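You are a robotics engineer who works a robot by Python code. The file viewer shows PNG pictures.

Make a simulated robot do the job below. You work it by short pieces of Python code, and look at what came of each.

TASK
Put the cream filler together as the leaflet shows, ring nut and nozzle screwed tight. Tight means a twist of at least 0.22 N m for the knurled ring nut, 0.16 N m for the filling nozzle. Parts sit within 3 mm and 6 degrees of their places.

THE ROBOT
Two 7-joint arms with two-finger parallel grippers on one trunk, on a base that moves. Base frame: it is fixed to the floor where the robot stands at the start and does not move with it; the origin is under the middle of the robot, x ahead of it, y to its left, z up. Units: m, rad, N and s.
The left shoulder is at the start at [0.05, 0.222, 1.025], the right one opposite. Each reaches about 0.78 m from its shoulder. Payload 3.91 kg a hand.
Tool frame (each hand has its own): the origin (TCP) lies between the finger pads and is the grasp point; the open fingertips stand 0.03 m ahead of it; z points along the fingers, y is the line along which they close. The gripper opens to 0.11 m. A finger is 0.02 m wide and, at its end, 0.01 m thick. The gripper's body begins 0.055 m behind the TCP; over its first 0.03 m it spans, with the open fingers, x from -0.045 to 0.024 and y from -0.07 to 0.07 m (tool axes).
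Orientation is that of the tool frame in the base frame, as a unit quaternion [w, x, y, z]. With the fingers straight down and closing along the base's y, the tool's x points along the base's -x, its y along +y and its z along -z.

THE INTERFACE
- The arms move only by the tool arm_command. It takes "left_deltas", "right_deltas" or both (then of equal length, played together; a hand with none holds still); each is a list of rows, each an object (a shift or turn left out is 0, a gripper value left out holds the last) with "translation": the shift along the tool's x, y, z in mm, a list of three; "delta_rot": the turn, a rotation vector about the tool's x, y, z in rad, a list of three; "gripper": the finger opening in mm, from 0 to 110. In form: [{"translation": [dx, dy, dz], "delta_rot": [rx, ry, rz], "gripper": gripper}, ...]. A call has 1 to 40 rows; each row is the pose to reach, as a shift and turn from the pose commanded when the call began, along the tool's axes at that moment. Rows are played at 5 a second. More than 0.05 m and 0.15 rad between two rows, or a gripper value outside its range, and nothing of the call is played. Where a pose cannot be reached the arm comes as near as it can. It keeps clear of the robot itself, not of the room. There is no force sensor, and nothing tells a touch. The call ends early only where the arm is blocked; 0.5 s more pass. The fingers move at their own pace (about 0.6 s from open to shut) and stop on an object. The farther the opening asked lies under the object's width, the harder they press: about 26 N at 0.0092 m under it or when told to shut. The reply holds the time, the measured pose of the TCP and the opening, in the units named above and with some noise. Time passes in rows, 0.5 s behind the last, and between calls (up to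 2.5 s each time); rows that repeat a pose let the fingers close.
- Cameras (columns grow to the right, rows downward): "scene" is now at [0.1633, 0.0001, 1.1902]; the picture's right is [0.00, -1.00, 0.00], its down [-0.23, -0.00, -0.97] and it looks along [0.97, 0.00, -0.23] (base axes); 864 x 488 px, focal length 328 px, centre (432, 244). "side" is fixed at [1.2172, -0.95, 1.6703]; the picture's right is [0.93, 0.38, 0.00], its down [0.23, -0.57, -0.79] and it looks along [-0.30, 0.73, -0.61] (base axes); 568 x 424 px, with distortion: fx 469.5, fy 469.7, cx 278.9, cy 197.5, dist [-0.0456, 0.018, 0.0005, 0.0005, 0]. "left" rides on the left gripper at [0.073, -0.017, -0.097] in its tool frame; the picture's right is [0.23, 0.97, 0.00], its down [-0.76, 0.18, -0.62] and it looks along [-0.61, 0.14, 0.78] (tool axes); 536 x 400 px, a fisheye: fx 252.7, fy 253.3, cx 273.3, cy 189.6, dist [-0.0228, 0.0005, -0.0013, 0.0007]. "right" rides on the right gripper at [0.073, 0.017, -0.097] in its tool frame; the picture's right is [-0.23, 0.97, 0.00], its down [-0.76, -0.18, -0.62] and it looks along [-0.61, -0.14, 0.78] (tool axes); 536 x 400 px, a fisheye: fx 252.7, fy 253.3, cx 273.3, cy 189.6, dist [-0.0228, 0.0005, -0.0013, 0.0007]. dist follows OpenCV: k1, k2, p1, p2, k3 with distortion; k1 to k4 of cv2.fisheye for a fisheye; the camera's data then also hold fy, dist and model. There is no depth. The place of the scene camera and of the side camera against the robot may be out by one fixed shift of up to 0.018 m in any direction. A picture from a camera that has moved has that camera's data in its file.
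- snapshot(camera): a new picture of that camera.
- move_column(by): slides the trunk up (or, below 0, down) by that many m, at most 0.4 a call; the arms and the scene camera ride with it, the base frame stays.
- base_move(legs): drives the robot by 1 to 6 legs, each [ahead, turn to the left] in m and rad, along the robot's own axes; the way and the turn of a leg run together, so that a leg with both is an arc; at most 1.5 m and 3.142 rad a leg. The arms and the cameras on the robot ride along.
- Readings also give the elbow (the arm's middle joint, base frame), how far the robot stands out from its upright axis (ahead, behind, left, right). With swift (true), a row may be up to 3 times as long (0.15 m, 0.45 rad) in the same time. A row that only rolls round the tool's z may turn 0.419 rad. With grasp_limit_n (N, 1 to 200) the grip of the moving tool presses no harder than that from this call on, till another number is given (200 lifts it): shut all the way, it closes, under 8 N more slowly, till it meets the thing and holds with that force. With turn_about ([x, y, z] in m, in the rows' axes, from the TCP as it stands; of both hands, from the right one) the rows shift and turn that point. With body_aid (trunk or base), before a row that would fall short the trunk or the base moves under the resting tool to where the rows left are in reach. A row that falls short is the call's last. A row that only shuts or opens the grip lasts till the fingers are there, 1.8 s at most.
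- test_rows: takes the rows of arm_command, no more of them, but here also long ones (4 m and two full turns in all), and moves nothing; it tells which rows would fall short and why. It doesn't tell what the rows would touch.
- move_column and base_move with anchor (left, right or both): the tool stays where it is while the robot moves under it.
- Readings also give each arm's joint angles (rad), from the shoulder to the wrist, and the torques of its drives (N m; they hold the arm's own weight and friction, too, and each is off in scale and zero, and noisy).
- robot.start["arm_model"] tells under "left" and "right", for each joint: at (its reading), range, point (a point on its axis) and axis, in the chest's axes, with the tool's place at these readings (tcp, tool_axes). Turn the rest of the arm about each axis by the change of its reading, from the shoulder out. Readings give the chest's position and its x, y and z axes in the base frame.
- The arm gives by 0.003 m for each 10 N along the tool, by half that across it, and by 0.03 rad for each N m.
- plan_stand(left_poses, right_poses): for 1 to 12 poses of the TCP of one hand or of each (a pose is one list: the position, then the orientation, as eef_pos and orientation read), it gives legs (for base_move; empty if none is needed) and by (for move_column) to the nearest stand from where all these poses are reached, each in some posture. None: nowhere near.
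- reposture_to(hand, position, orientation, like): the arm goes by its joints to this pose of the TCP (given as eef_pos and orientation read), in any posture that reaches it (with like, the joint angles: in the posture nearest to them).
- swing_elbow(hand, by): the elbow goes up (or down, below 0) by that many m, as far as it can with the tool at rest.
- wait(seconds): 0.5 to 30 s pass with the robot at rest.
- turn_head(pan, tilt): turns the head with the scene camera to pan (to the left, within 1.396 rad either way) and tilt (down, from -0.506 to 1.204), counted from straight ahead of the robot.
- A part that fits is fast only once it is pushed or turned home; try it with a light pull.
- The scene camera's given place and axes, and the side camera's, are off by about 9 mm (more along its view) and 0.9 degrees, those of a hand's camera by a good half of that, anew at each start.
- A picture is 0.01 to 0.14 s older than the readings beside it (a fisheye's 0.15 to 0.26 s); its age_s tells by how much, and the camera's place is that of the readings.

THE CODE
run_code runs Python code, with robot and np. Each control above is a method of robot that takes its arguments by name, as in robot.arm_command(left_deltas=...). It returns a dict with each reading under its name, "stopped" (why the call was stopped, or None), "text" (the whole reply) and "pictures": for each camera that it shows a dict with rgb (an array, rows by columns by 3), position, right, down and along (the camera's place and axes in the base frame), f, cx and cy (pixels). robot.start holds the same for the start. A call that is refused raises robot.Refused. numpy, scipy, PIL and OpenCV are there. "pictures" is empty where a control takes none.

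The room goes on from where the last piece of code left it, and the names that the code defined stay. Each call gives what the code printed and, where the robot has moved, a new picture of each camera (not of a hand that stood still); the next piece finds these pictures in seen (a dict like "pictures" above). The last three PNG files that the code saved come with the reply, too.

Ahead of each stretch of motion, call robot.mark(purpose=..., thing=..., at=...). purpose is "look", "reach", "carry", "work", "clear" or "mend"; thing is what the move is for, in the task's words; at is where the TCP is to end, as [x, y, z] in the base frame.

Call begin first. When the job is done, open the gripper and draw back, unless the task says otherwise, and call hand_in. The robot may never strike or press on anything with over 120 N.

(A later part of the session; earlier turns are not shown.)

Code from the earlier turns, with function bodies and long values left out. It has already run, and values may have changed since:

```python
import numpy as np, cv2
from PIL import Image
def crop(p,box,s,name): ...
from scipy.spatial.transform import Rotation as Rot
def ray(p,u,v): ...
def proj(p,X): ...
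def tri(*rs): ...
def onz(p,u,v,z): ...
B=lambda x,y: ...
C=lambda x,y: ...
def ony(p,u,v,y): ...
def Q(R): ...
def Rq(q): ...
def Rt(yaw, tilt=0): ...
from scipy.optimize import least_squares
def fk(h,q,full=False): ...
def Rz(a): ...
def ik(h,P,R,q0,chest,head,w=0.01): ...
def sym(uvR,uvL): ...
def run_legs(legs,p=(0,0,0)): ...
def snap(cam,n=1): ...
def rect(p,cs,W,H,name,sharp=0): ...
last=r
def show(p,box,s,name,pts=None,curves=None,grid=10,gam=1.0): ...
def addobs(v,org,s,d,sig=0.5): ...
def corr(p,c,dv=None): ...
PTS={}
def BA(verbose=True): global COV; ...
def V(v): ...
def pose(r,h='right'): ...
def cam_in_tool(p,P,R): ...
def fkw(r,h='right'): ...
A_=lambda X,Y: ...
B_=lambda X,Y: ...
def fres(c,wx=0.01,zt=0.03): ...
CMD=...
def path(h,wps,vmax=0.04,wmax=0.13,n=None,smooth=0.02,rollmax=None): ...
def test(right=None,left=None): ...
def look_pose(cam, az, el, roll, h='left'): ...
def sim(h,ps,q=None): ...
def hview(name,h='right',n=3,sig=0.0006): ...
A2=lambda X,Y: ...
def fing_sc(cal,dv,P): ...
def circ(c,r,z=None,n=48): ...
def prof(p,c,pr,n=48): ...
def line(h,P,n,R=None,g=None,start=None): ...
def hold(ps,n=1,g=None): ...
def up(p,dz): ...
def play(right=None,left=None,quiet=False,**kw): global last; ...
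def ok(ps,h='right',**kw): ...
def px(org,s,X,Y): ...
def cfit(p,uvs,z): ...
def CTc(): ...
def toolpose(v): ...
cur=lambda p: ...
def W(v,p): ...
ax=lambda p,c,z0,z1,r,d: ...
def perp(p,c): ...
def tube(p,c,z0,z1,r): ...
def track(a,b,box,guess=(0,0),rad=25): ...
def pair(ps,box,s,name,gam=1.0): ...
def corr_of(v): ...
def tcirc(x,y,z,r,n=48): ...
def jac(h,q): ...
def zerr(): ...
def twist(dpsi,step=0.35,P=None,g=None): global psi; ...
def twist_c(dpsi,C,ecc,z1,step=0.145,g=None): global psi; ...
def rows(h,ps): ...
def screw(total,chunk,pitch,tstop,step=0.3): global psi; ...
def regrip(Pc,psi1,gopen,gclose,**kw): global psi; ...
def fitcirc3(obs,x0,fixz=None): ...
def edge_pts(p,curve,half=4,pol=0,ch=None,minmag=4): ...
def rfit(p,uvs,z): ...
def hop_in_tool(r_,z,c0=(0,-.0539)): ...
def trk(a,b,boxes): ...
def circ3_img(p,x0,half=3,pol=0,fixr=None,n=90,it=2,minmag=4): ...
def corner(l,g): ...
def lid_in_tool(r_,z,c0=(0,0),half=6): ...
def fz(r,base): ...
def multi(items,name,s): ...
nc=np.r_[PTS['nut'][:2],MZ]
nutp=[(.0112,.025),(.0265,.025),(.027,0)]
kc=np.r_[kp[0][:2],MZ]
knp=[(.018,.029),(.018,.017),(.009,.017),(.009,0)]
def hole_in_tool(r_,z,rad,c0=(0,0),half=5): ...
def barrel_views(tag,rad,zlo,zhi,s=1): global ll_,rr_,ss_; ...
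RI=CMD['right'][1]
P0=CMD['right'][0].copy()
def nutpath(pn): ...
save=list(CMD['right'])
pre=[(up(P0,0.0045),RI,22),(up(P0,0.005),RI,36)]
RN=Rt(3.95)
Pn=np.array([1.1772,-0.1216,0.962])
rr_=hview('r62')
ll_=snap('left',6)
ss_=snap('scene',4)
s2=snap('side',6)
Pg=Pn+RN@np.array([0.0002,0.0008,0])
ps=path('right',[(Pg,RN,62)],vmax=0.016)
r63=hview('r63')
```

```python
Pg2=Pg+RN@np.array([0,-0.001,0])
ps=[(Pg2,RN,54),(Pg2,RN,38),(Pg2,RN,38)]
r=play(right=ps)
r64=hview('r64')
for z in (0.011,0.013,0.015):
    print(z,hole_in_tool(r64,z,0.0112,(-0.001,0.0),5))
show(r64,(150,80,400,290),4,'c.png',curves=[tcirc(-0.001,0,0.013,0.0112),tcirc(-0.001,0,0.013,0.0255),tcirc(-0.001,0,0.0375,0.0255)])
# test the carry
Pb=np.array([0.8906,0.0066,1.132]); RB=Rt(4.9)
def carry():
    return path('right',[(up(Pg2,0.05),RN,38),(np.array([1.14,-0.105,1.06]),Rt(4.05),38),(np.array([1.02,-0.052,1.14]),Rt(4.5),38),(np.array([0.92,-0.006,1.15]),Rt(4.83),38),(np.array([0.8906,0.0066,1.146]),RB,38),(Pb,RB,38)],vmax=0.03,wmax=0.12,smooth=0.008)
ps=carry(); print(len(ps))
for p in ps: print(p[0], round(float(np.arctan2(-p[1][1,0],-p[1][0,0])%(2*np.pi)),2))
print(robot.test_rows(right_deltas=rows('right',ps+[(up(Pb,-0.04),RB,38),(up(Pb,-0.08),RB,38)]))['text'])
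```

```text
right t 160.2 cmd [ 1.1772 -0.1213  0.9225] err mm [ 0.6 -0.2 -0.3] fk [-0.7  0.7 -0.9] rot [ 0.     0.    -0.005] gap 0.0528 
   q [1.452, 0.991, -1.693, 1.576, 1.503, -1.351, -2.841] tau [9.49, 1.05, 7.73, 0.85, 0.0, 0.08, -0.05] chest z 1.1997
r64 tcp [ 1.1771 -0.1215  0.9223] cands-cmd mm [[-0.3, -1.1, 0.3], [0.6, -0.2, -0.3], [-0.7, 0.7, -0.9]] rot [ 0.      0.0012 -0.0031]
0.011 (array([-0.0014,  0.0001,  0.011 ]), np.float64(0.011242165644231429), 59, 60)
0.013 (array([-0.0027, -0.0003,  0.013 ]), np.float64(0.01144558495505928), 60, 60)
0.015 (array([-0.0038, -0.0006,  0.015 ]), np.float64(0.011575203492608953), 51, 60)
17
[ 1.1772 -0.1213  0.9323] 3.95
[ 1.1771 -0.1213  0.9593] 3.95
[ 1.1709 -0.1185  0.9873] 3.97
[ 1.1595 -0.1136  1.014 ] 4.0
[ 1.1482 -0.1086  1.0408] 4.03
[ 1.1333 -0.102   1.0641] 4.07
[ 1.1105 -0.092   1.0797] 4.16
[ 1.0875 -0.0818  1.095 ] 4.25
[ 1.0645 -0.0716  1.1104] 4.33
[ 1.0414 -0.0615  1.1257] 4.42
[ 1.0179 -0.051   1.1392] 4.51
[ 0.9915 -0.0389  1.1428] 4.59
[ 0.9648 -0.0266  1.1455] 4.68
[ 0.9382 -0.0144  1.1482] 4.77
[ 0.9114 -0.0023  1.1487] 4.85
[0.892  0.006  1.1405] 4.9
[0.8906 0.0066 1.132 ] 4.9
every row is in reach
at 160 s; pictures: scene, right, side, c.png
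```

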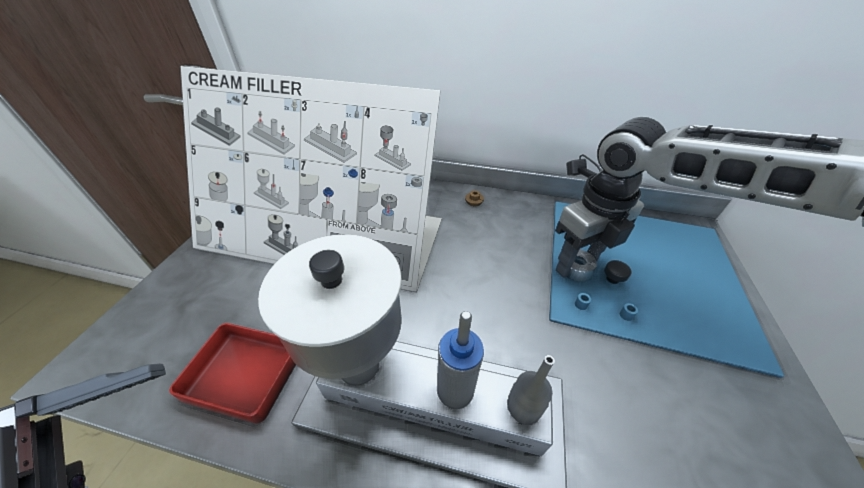

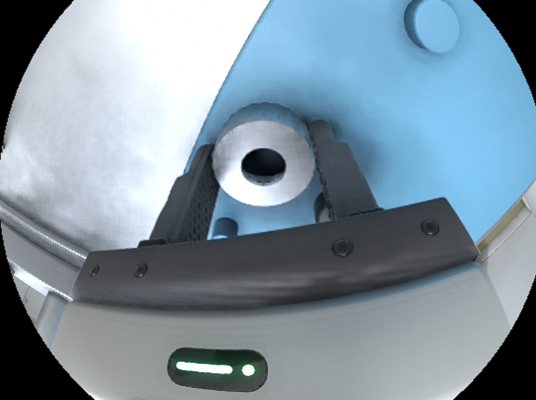

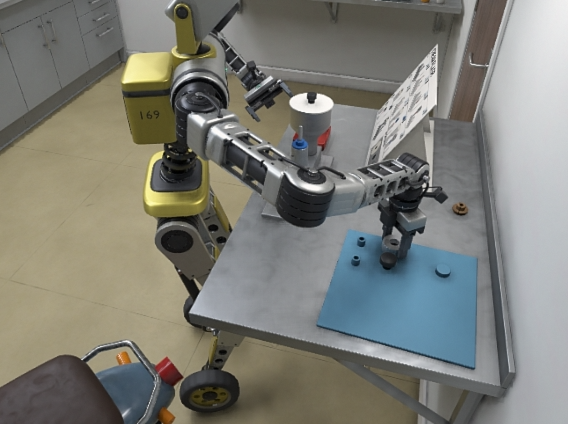

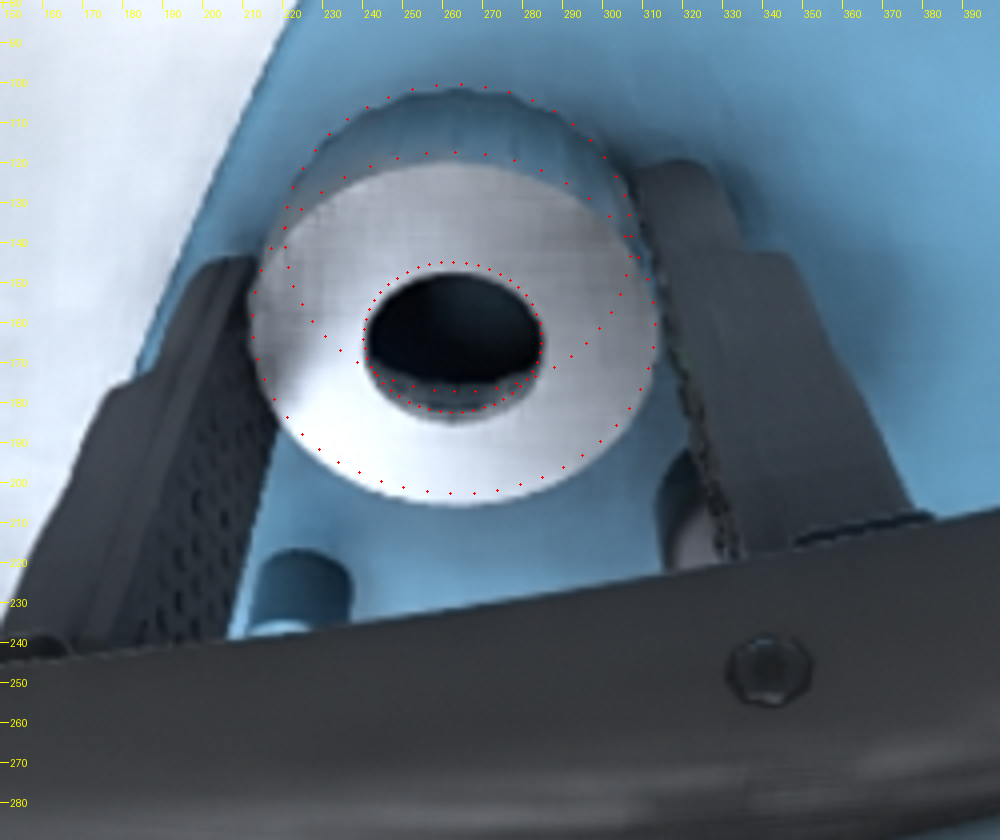

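```python
def nut_edges(r_,c,z):
    p=CTc(); p['rgb']=r_['rgb']
    ei=edge_pts(p,proj(p,circ([c[0],c[1],z],0.0113,n=72)),4,1)
    eo=edge_pts(p,proj(p,circ([c[0],c[1],z],0.0255,n=120)),4,-1,ch=[1,0,0])
    return p,ei[np.isfinite(ei).all(1)],eo[np.isfinite(eo).all(1)]
def resid(p,e,C,n,rad):
    out=[]
    for uv in e:
        d=np.array(onz(p,*uv,0.02))-p['position']; t=((C-p['position'])@n)/(d@n); Q=p['position']+t*d
        out.append(np.linalg.norm(Q-C)-rad)
    return np.array(out)
def nutfit(r_,c,z,ri=None,ro=None,freez=True,tilt=True):
    p,ei,eo=nut_edges(r_,c,z)
    def un(x):
        C=np.array([x[0],x[1],x[2] if freez else z]); n=np.array([x[3]*tilt*50,x[4]*tilt*50,1.]); n/=np.linalg.norm(n)
        return C,n,(ri or x[5]),(ro or x[6])
    def f(x):
        C,n,a,b=un(x); return np.r_[resid(p,ei,C,n,a),resid(p,eo,C,n,b)]
    s=least_squares(f,[c[0],c[1],z,0,0,.0113,.0255],loss='cauchy',f_scale=.0002,x_scale=1e-3)
    C,n,a,b=un(s.x); print('C',C.round(4),'n',n.round(3),'ri %.4f ro %.4f'%(a,b),'inl',(abs(s.fun)<.0003).sum(),len(s.fun)); return C,n,a,b
_=nutfit(rr_,(-.0008,.0008),.052,freez=False)
_=nutfit(rr_,(-.0008,.0008),.052,freez=False,tilt=False)
C,n,ri,ro=nutfit(r63,(-.0011,-.0014),.013,freez=False)
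_=nutfit(r63,(-.0011,-.0014),.013,freez=False,tilt=False)
_=nutfit(r64,(-.0027,-.0003),.013,ri,ro)
_=nutfit(r64,(-.0027,-.0003),.013,ri,ro,tilt=False)
im=np.hstack([r63['rgb'][90:220,195:330],r64['rgb'][90:220,195:330]]); Image.fromarray(im).resize((1350,650),Image.BICUBIC).save('a.png')
```

```text
C [-0.0008  0.0007  0.052 ] n [-0. -0.  1.] ri 0.0112 ro 0.0254 inl 183 192
C [-0.0008  0.0007  0.052 ] n [-0. -0.  1.] ri 0.0112 ro 0.0254 inl 183 192
C [-0.0011 -0.0014  0.013 ] n [-0.003 -0.003  1.   ] ri 0.0112 ro 0.0254 inl 178 192
C [-0.0012 -0.0014  0.013 ] n [-0.  0.  1.] ri 0.0113 ro 0.0255 inl 178 192
C [-0.0014  0.0001  0.0108] n [ 0.007 -0.001  1.   ] ri 0.0112 ro 0.0254 inl 177 192
C [-0.0015  0.0001  0.0111] n [0. 0. 1.] ri 0.0112 ro 0.0254 inl 180 192
at 160 s; pictures: a.png
```

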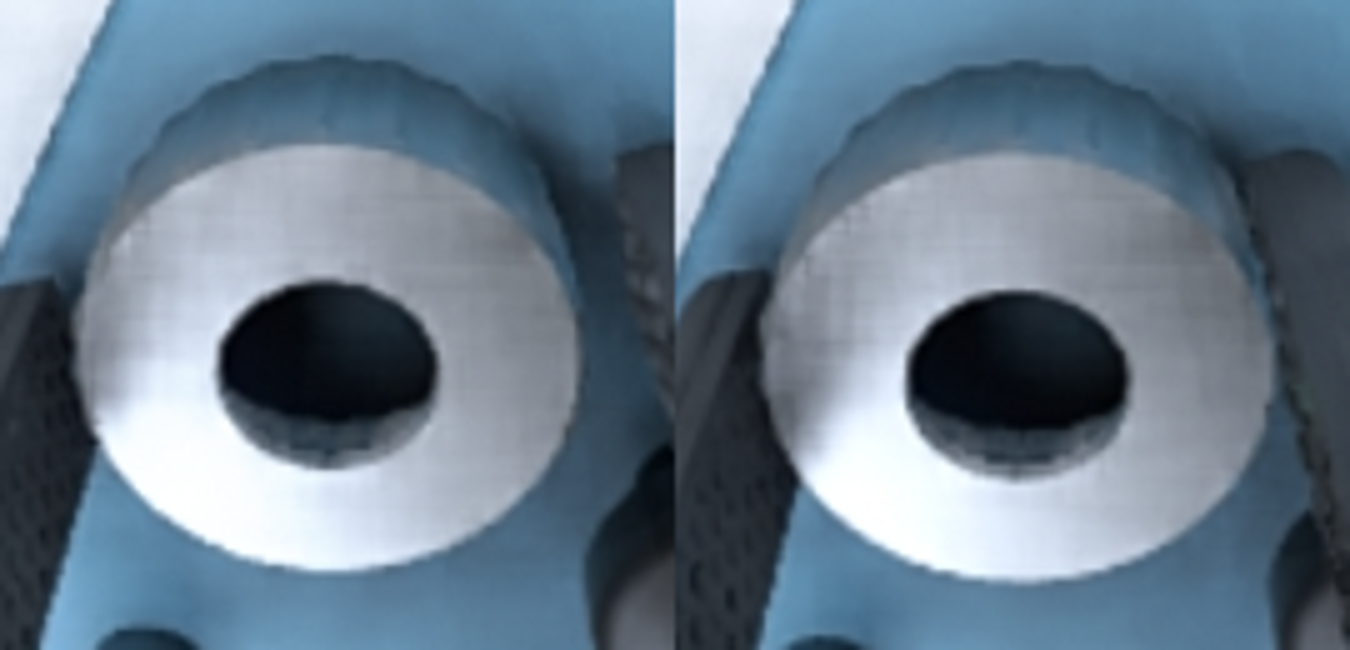

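```python
Pb=np.array([0.8905,0.0070,1.079])
robot.mark(purpose='carry',thing='ring nut',at=[0.8905,0.007,1.06])
ps=path('right',[(up(Pg2,0.05),RN,38),(np.array([1.14,-0.105,1.06]),Rt(4.05),38),(np.array([1.02,-0.052,1.135]),Rt(4.5),38),(np.array([0.92,-0.006,1.148]),Rt(4.83),38),(np.array([0.8905,0.0070,1.142]),RB,38),(np.array([0.8905,0.0070,1.12]),RB,38)],vmax=0.03,wmax=0.12,smooth=0.008)
ps+=[(np.array([0.8905,0.0070,z]),RB,38) for z in (1.112,1.103,1.094,1.086,1.081,1.079)]
for p in ps[-11:]: print(p[0])
assert ok(ps)
r=play(right=ps); psi=4.9
barrel_views('65',[0.0255],1.044,1.068)
_=nutfit(rr_,(-.0014,.0001),.011,ri,ro)
show(rr_,(150,40,400,250),4,'c.png',curves=[tcirc(-0.0014,0,0.011,0.0112),tcirc(-0.0014,0,-0.003,0.0047),tcirc(-0.0014,0,1.079-0.9373,0.021),tcirc(-0.0014,0,1.079-1.0,0.021)])
```

```text
[ 0.9529 -0.0211  1.1437]
[ 0.9276 -0.0095  1.1468]
[0.9024 0.0017 1.1443]
[0.8907 0.0069 1.1292]
[0.8905 0.007  1.12  ]
[0.8905 0.007  1.112 ]
[0.8905 0.007  1.103 ]
[0.8905 0.007  1.094 ]
[0.8905 0.007  1.086 ]
[0.8905 0.007  1.081 ]
[0.8905 0.007  1.079 ]
right t 165.3 cmd [0.8905 0.007  1.079 ] err mm [0.5 0.1 0.2] fk [ 0.1 -1.2 -0.5] rot [ 0.003  0.    -0.005] gap 0.0528 
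   q [1.81, 0.531, -1.522, 2.253, 1.836, -1.569, -2.658] tau [8.17, 0.93, 6.98, -0.63, -0.05, 0.09, -0.04] chest z 1.1988
r65 tcp [0.8906 0.0062 1.0789] cands-cmd mm [[-0.3, -2.0, -0.1], [0.5, 0.1, 0.2], [0.1, -1.2, -0.5]] rot [ 0.0021  0.0001 -0.0033]
C [0.0004 0.0006 0.0083] n [0.038 0.032 0.999] ri 0.0112 ro 0.0254 inl 51 86
at 165 s; pictures: scene, right, side, a.png, b.png, c.png
```

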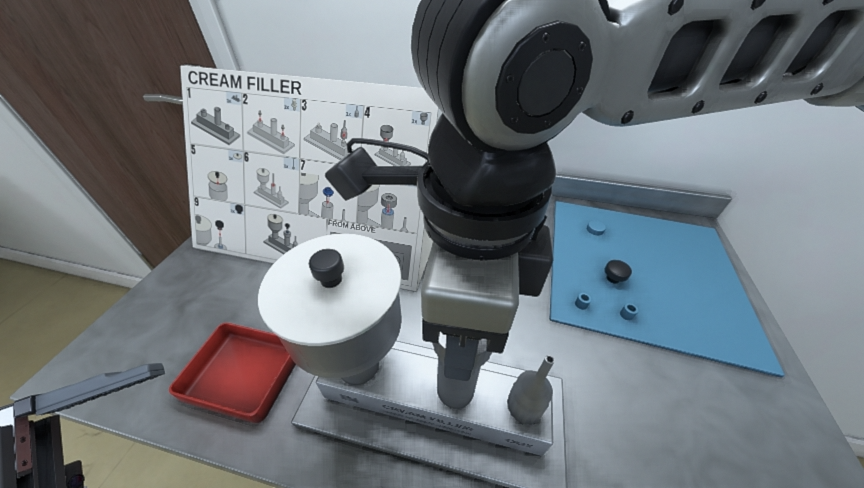

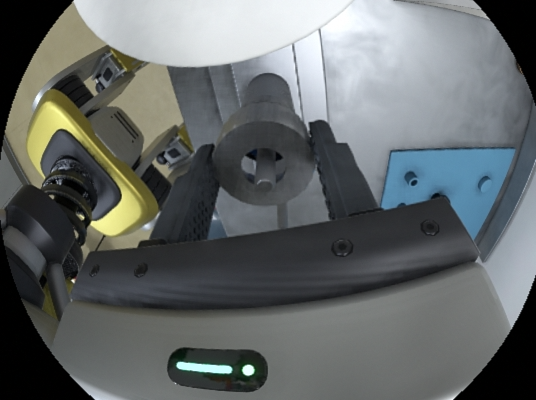

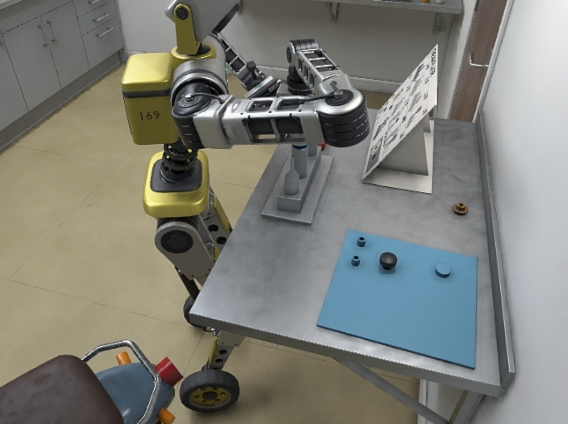

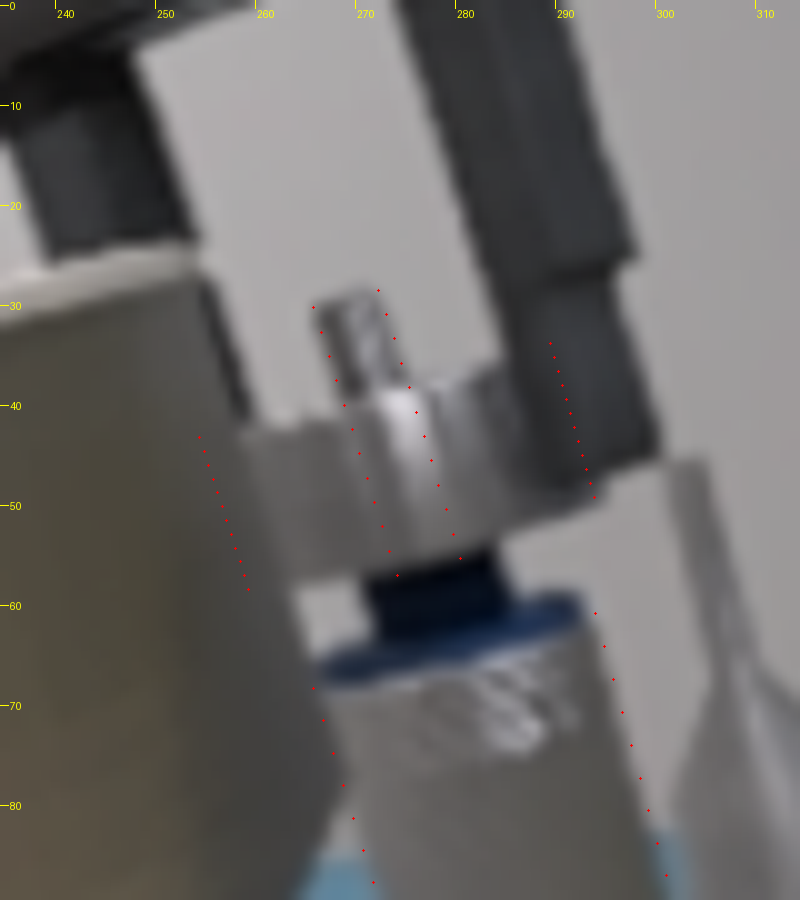

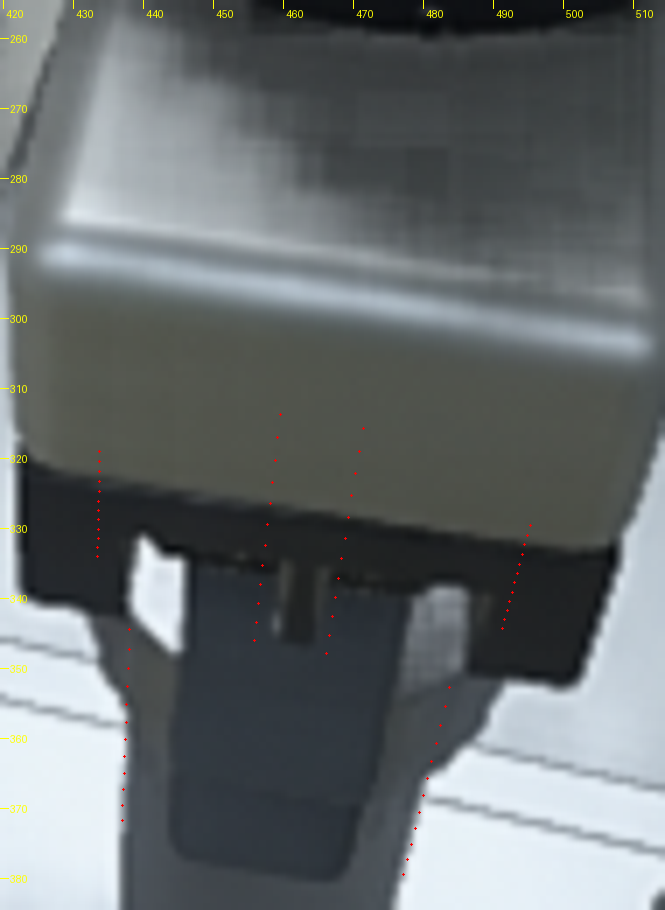

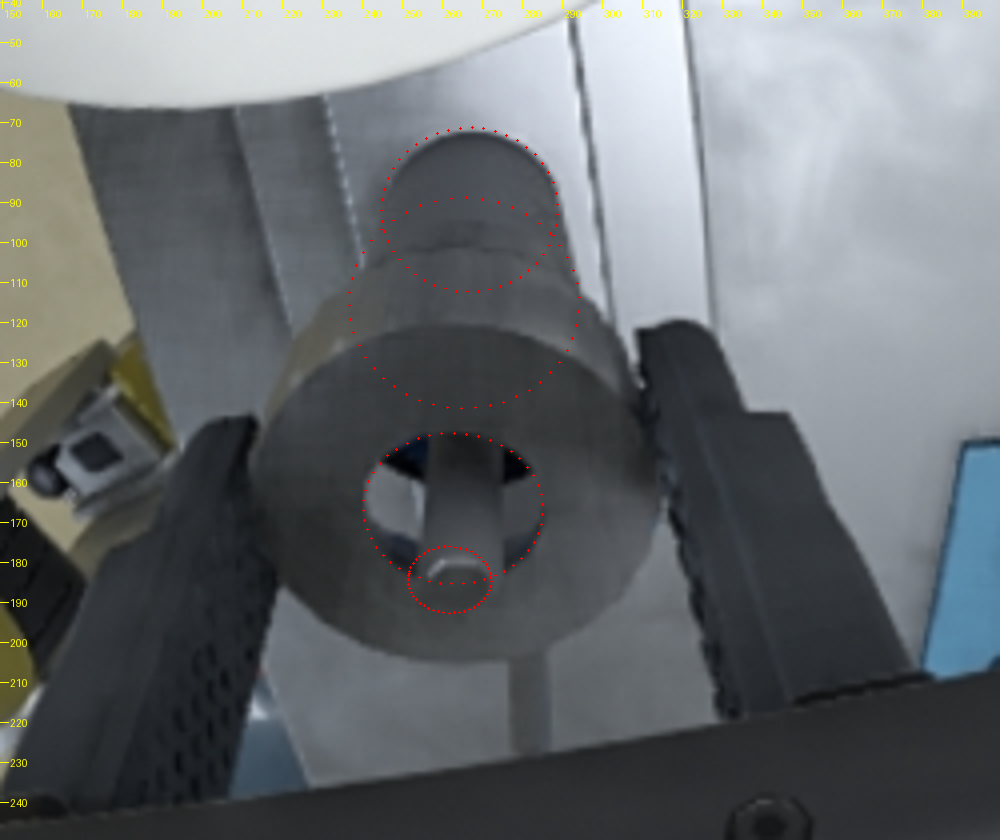

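```python
c=PTS['bar']; print(c)
show(W('sc2',ss_),(420,325,505,400),11,'b.png',curves=[proj(V('sc2'),circ(c,.0262,1.044,72))]+tube(V('sc2'),c,.97,1.027,.021),gam=0.7)
show(W('l2',ll_),(250,25,305,80),16,'a.png',curves=[proj(V('l2'),circ(c,.0262,1.044,72))]+tube(V('l2'),c,.97,1.027,.021),gam=0.8)
p=CTc(); p['rgb']=rr_['rgb']
e=edge_pts(p,proj(p,circ([-.0014,0,1.079-.9373],.021,n=60)),3,1); e=e[np.isfinite(e).all(1)]; e=e[e[:,1]<93]
print(rfit(p,e,1.079-.9373))
show(rr_,(220,60,310,200),7,'c.png',pts=e,curves=[tcirc(-0.0014,0,0.011,0.0112),tcirc(-0.0014,0,-0.003,0.0037)],gam=0.7)
```

```text
[0.8937 0.0061 1.0273]
(array([-0.0025,  0.0006,  0.1417]), np.float64(0.021013742508660675), 27, 30)
at 165 s; pictures: b.png, a.png, c.png
```

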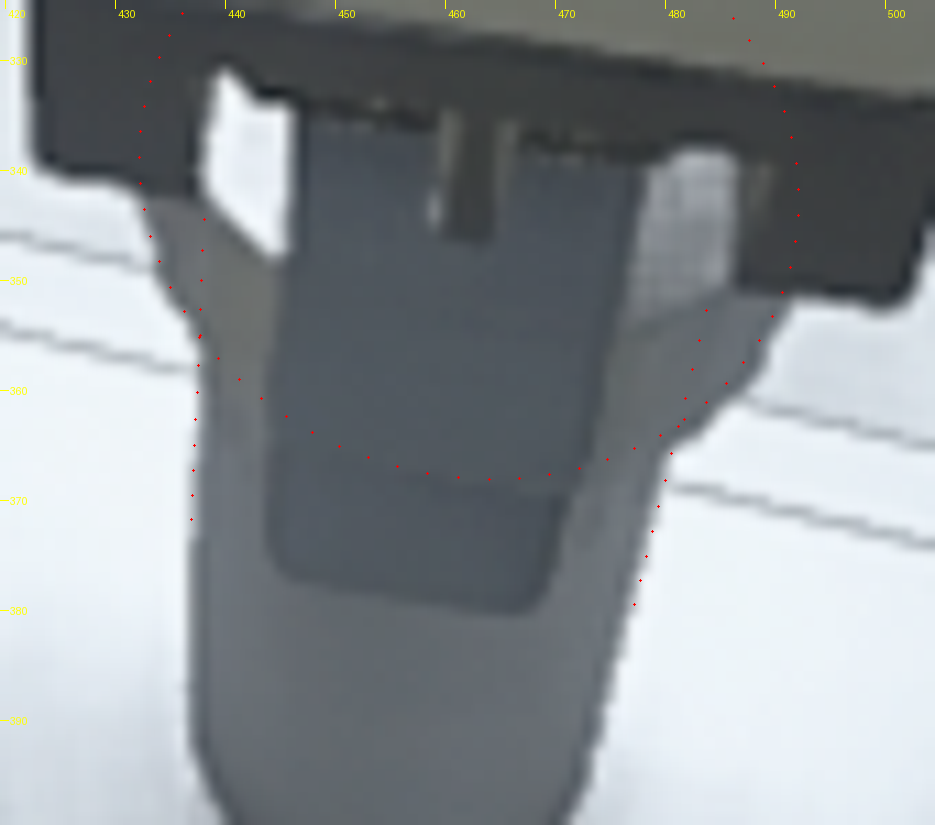

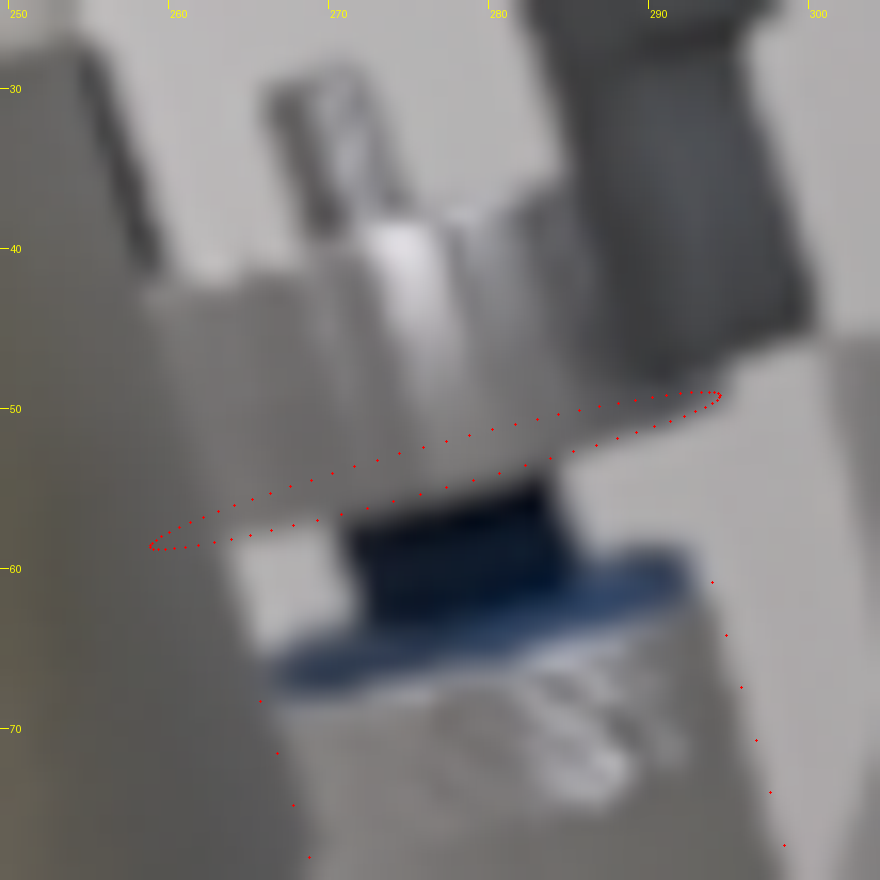

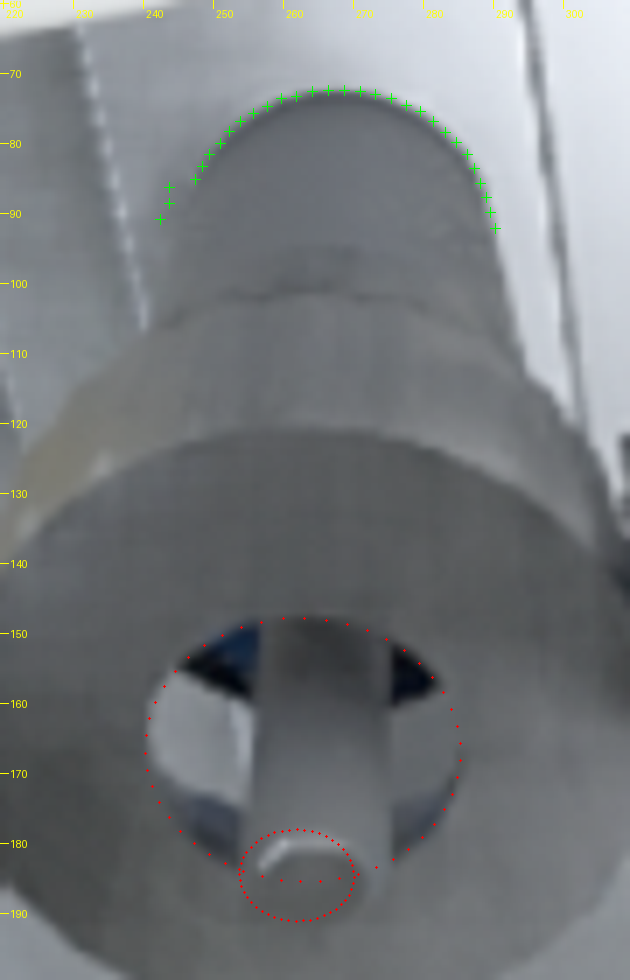

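```python
base_t=np.array(last['right_joint torques'])
Pc=np.array([0.8913,0.0069,1.079])
ps=path('right',[(up(Pc,-0.003),RB,38),(up(Pc,-0.024),RB,38)],vmax=0.005,smooth=0.002)
r=play(right=ps)
print('fz',fz(r,base_t),'zerr',zerr())
barrel_views('66',[0.0262],1.020,1.044)
show(rr_,(150,40,400,250),4,'c.png',curves=[tcirc(-0.0014,0,0.011,0.0112),tcirc(-0.0014,0,1.055-0.9373,0.021)],gam=0.7)
```

```text
right t 167.1 cmd [0.8913 0.0069 1.055 ] err mm [ 0.5  1.  -0.7] fk [-0.5 -0.5 -0.9] rot [ 0.003 -0.003 -0.005] gap 0.0528 
   q [1.759, 0.529, -1.567, 2.271, 1.756, -1.539, -2.648] tau [8.04, 0.9, 7.05, -0.61, 0.1, -0.08, -0.11] chest z 1.1987
fz 0.12338936176232625 zerr -0.8
r66 tcp [0.8913 0.0071 1.0546] cands-cmd mm [[-0.0, 0.5, 0.1], [0.5, 1.0, -0.7], [-0.5, -0.5, -0.9]] rot [ 0.0036 -0.0022 -0.0036]
at 167 s; pictures: scene, right, side, a.png, b.png, c.png
```

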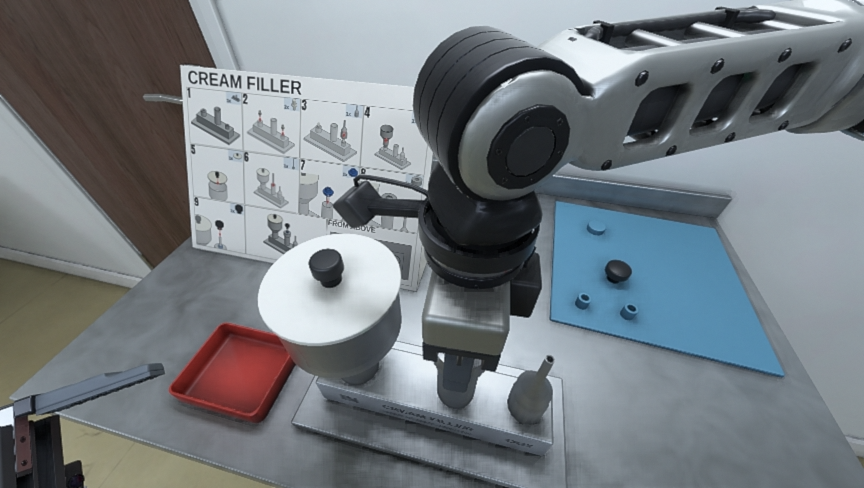

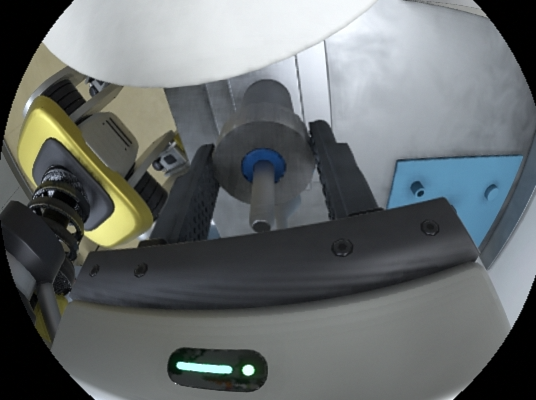

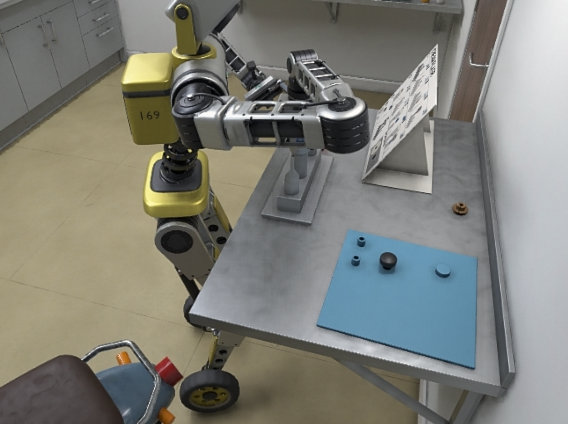

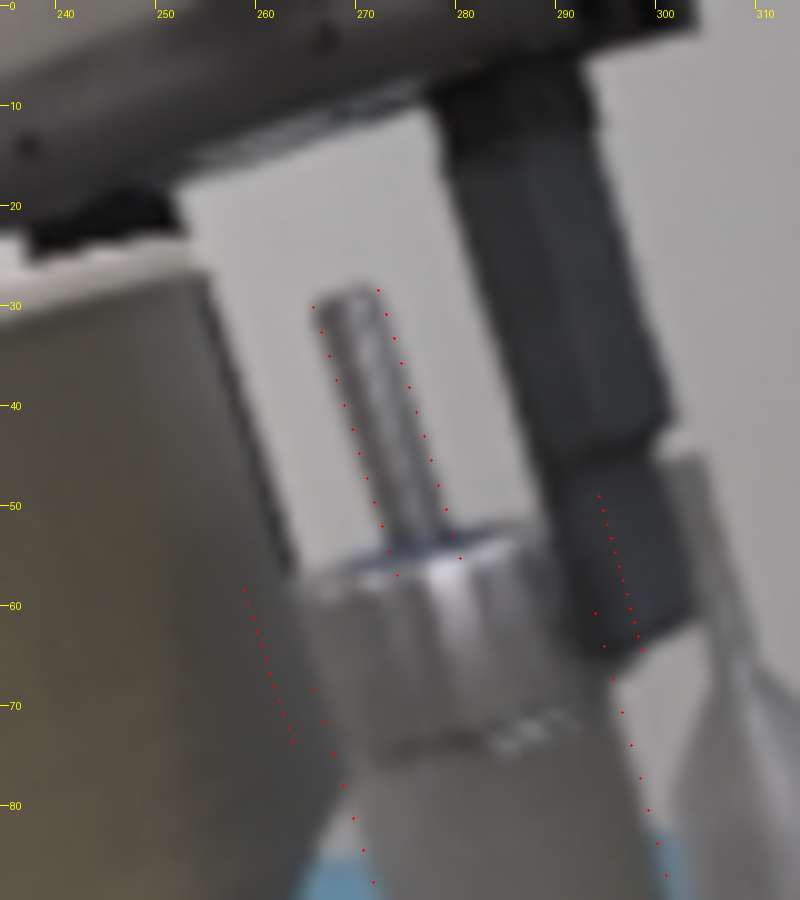

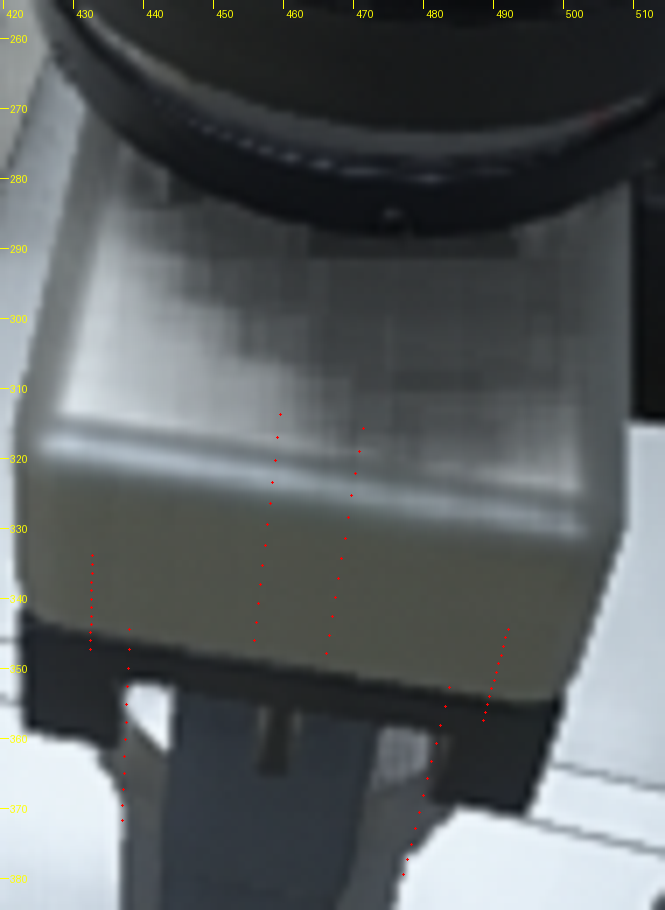

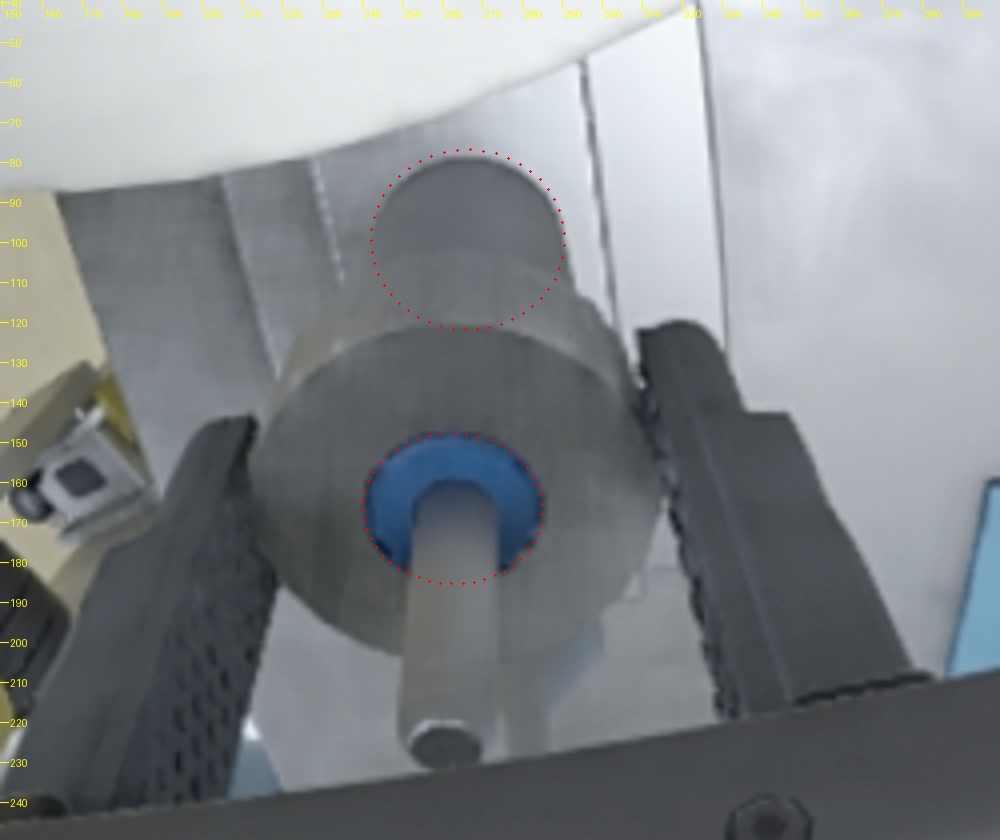

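```python
base_t=(base_t+np.array(last['right_joint torques']))/2
Pc=np.array([0.8912,0.0067,1.049])
ps=path('right',[(Pc,RB,38)],vmax=0.003)
r=play(right=ps)
print('fz',fz(r,base_t),'zerr',zerr())
barrel_views('67',[0.0262],1.014,1.038)
show(rr_,(150,40,400,250),4,'c.png',curves=[tcirc(-0.0014,0,0.011,0.0112),tcirc(-0.0014,0,1.049-0.9373,0.021)],gam=0.7)
```

```text
right t 168.0 cmd [0.8912 0.0067 1.049 ] err mm [0.6 1.2 5.3] fk [0.7 1.1 6.1] rot [ 0.006 -0.002 -0.005] gap 0.0528 
   q [1.756, 0.531, -1.567, 2.269, 1.752, -1.539, -2.651] tau [5.16, 0.73, 2.4, 0.13, -0.13, -0.1, -0.09] chest z 1.2
fz 15.568781406691562 zerr 5.7
r67 tcp [0.8917 0.0077 1.0548] cands-cmd mm [[0.1, 0.6, 6.1], [0.6, 1.2, 5.3], [0.7, 1.1, 6.1]] rot [ 0.0051 -0.0023 -0.0034]
at 168 s; pictures: scene, side, a.png, b.png, c.png
```

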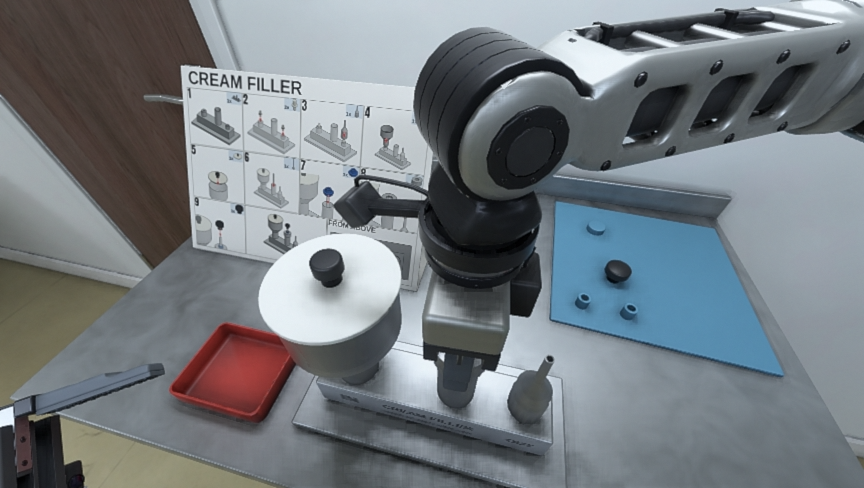

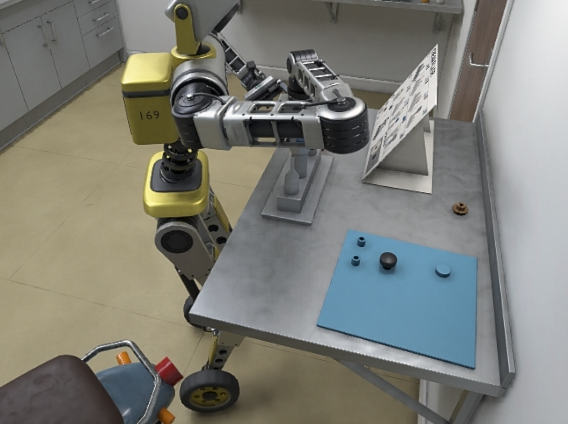

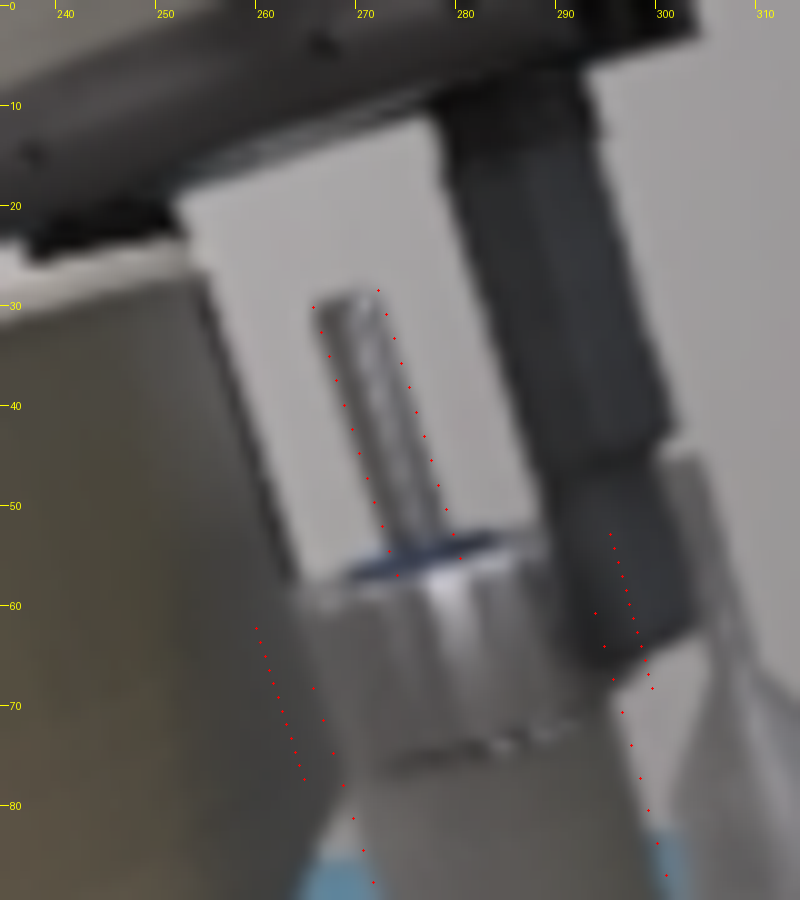

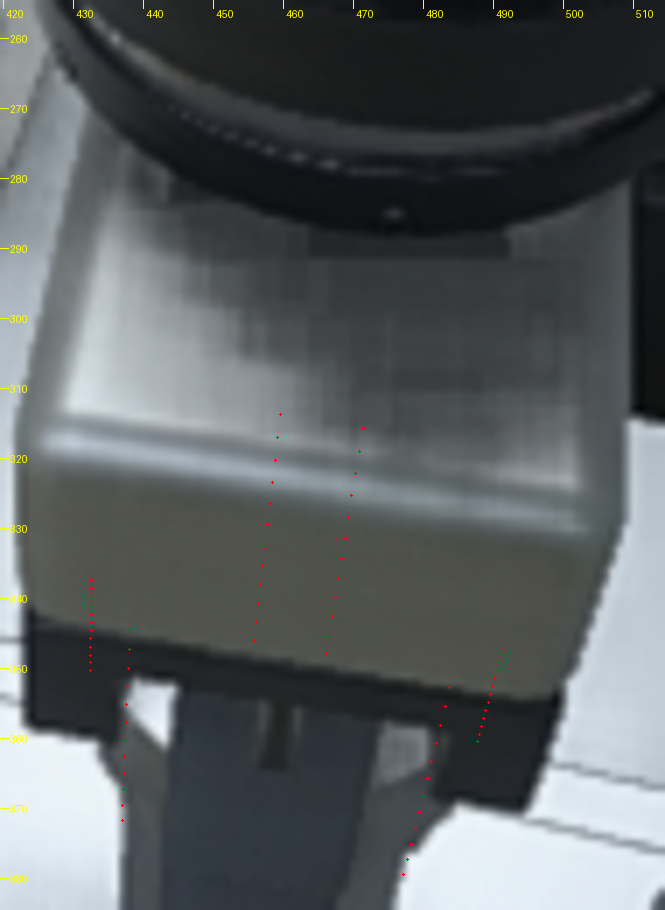

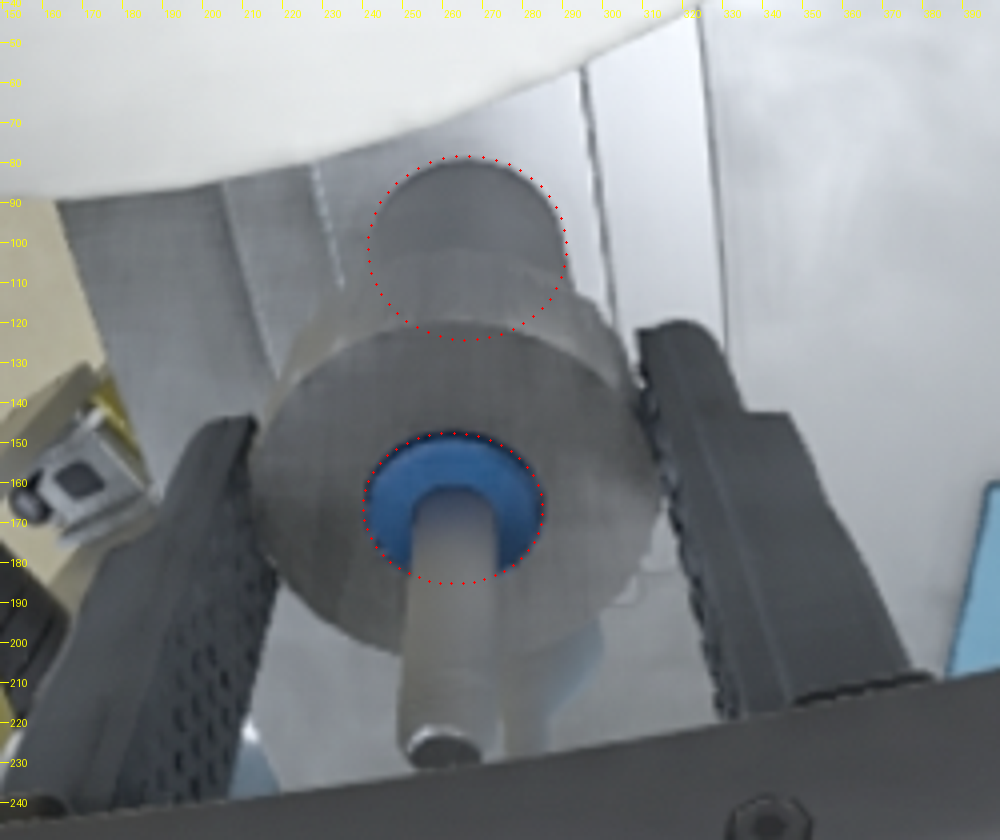

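```python
robot.mark(purpose='work',thing='knurled ring nut',at=[0.8914,0.007,1.047])
psi=4.9
def turn(d,dz,P=None,step=0.3):
    global psi
    P=up(CMD['right'][0] if P is None else P,dz); g=CMD['right'][2]
    ps=[(P,Rt(psi-0.14),g)]; psi-=0.14
    ps+=twist(-(d-0.14),step,P=P,g=g)
    assert ok(ps)
    r=play(right=ps,quiet=True); t=r['right_joint torques']; er=Rot.from_matrix(pose(r)[1]@CMD['right'][1].T).as_rotvec()
    print('psi %.2f q7 %.2f'%(psi,r['right_joint angles'][6]),'cmd',CMD['right'][0],'tau',t,'fz %.1f'%fz(r,base_t),'zerr',zerr(),'xy',((pose(r)[0]+fkw(r)[0])/2-CMD['right'][0])[:2].round(4)*1000,'rot',er.round(3),'gap',r['right_finger_gap'])
    return r
r=turn(2.0,0,P=np.array([0.8914,0.0070,1.0512]))
barrel_views('68',[0.0262],1.0185,1.0425)
show(rr_,(150,40,400,250),4,'c.png',curves=[tcirc(-0.0014,0,0.011,0.0112)],gam=0.7)
```

```text
psi 2.90 q7 -0.68 cmd [0.8914 0.007  1.0512] tau [7.09, -1.41, 5.87, -0.36, 0.17, 1.37, -0.01] fz 5.3 zerr 2.8 xy [ 1.5 -0.9] rot [-0.005 -0.005  0.001] gap 0.0528
r68 tcp [0.8926 0.0059 1.054 ] cands-cmd mm [[0.6, -1.6, 2.8], [2.2, -0.8, 2.4], [0.8, -1.0, 3.2]] rot [-0.0051 -0.0063  0.0022]
at 170 s; pictures: scene, right, side, a.png, b.png, c.png
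```

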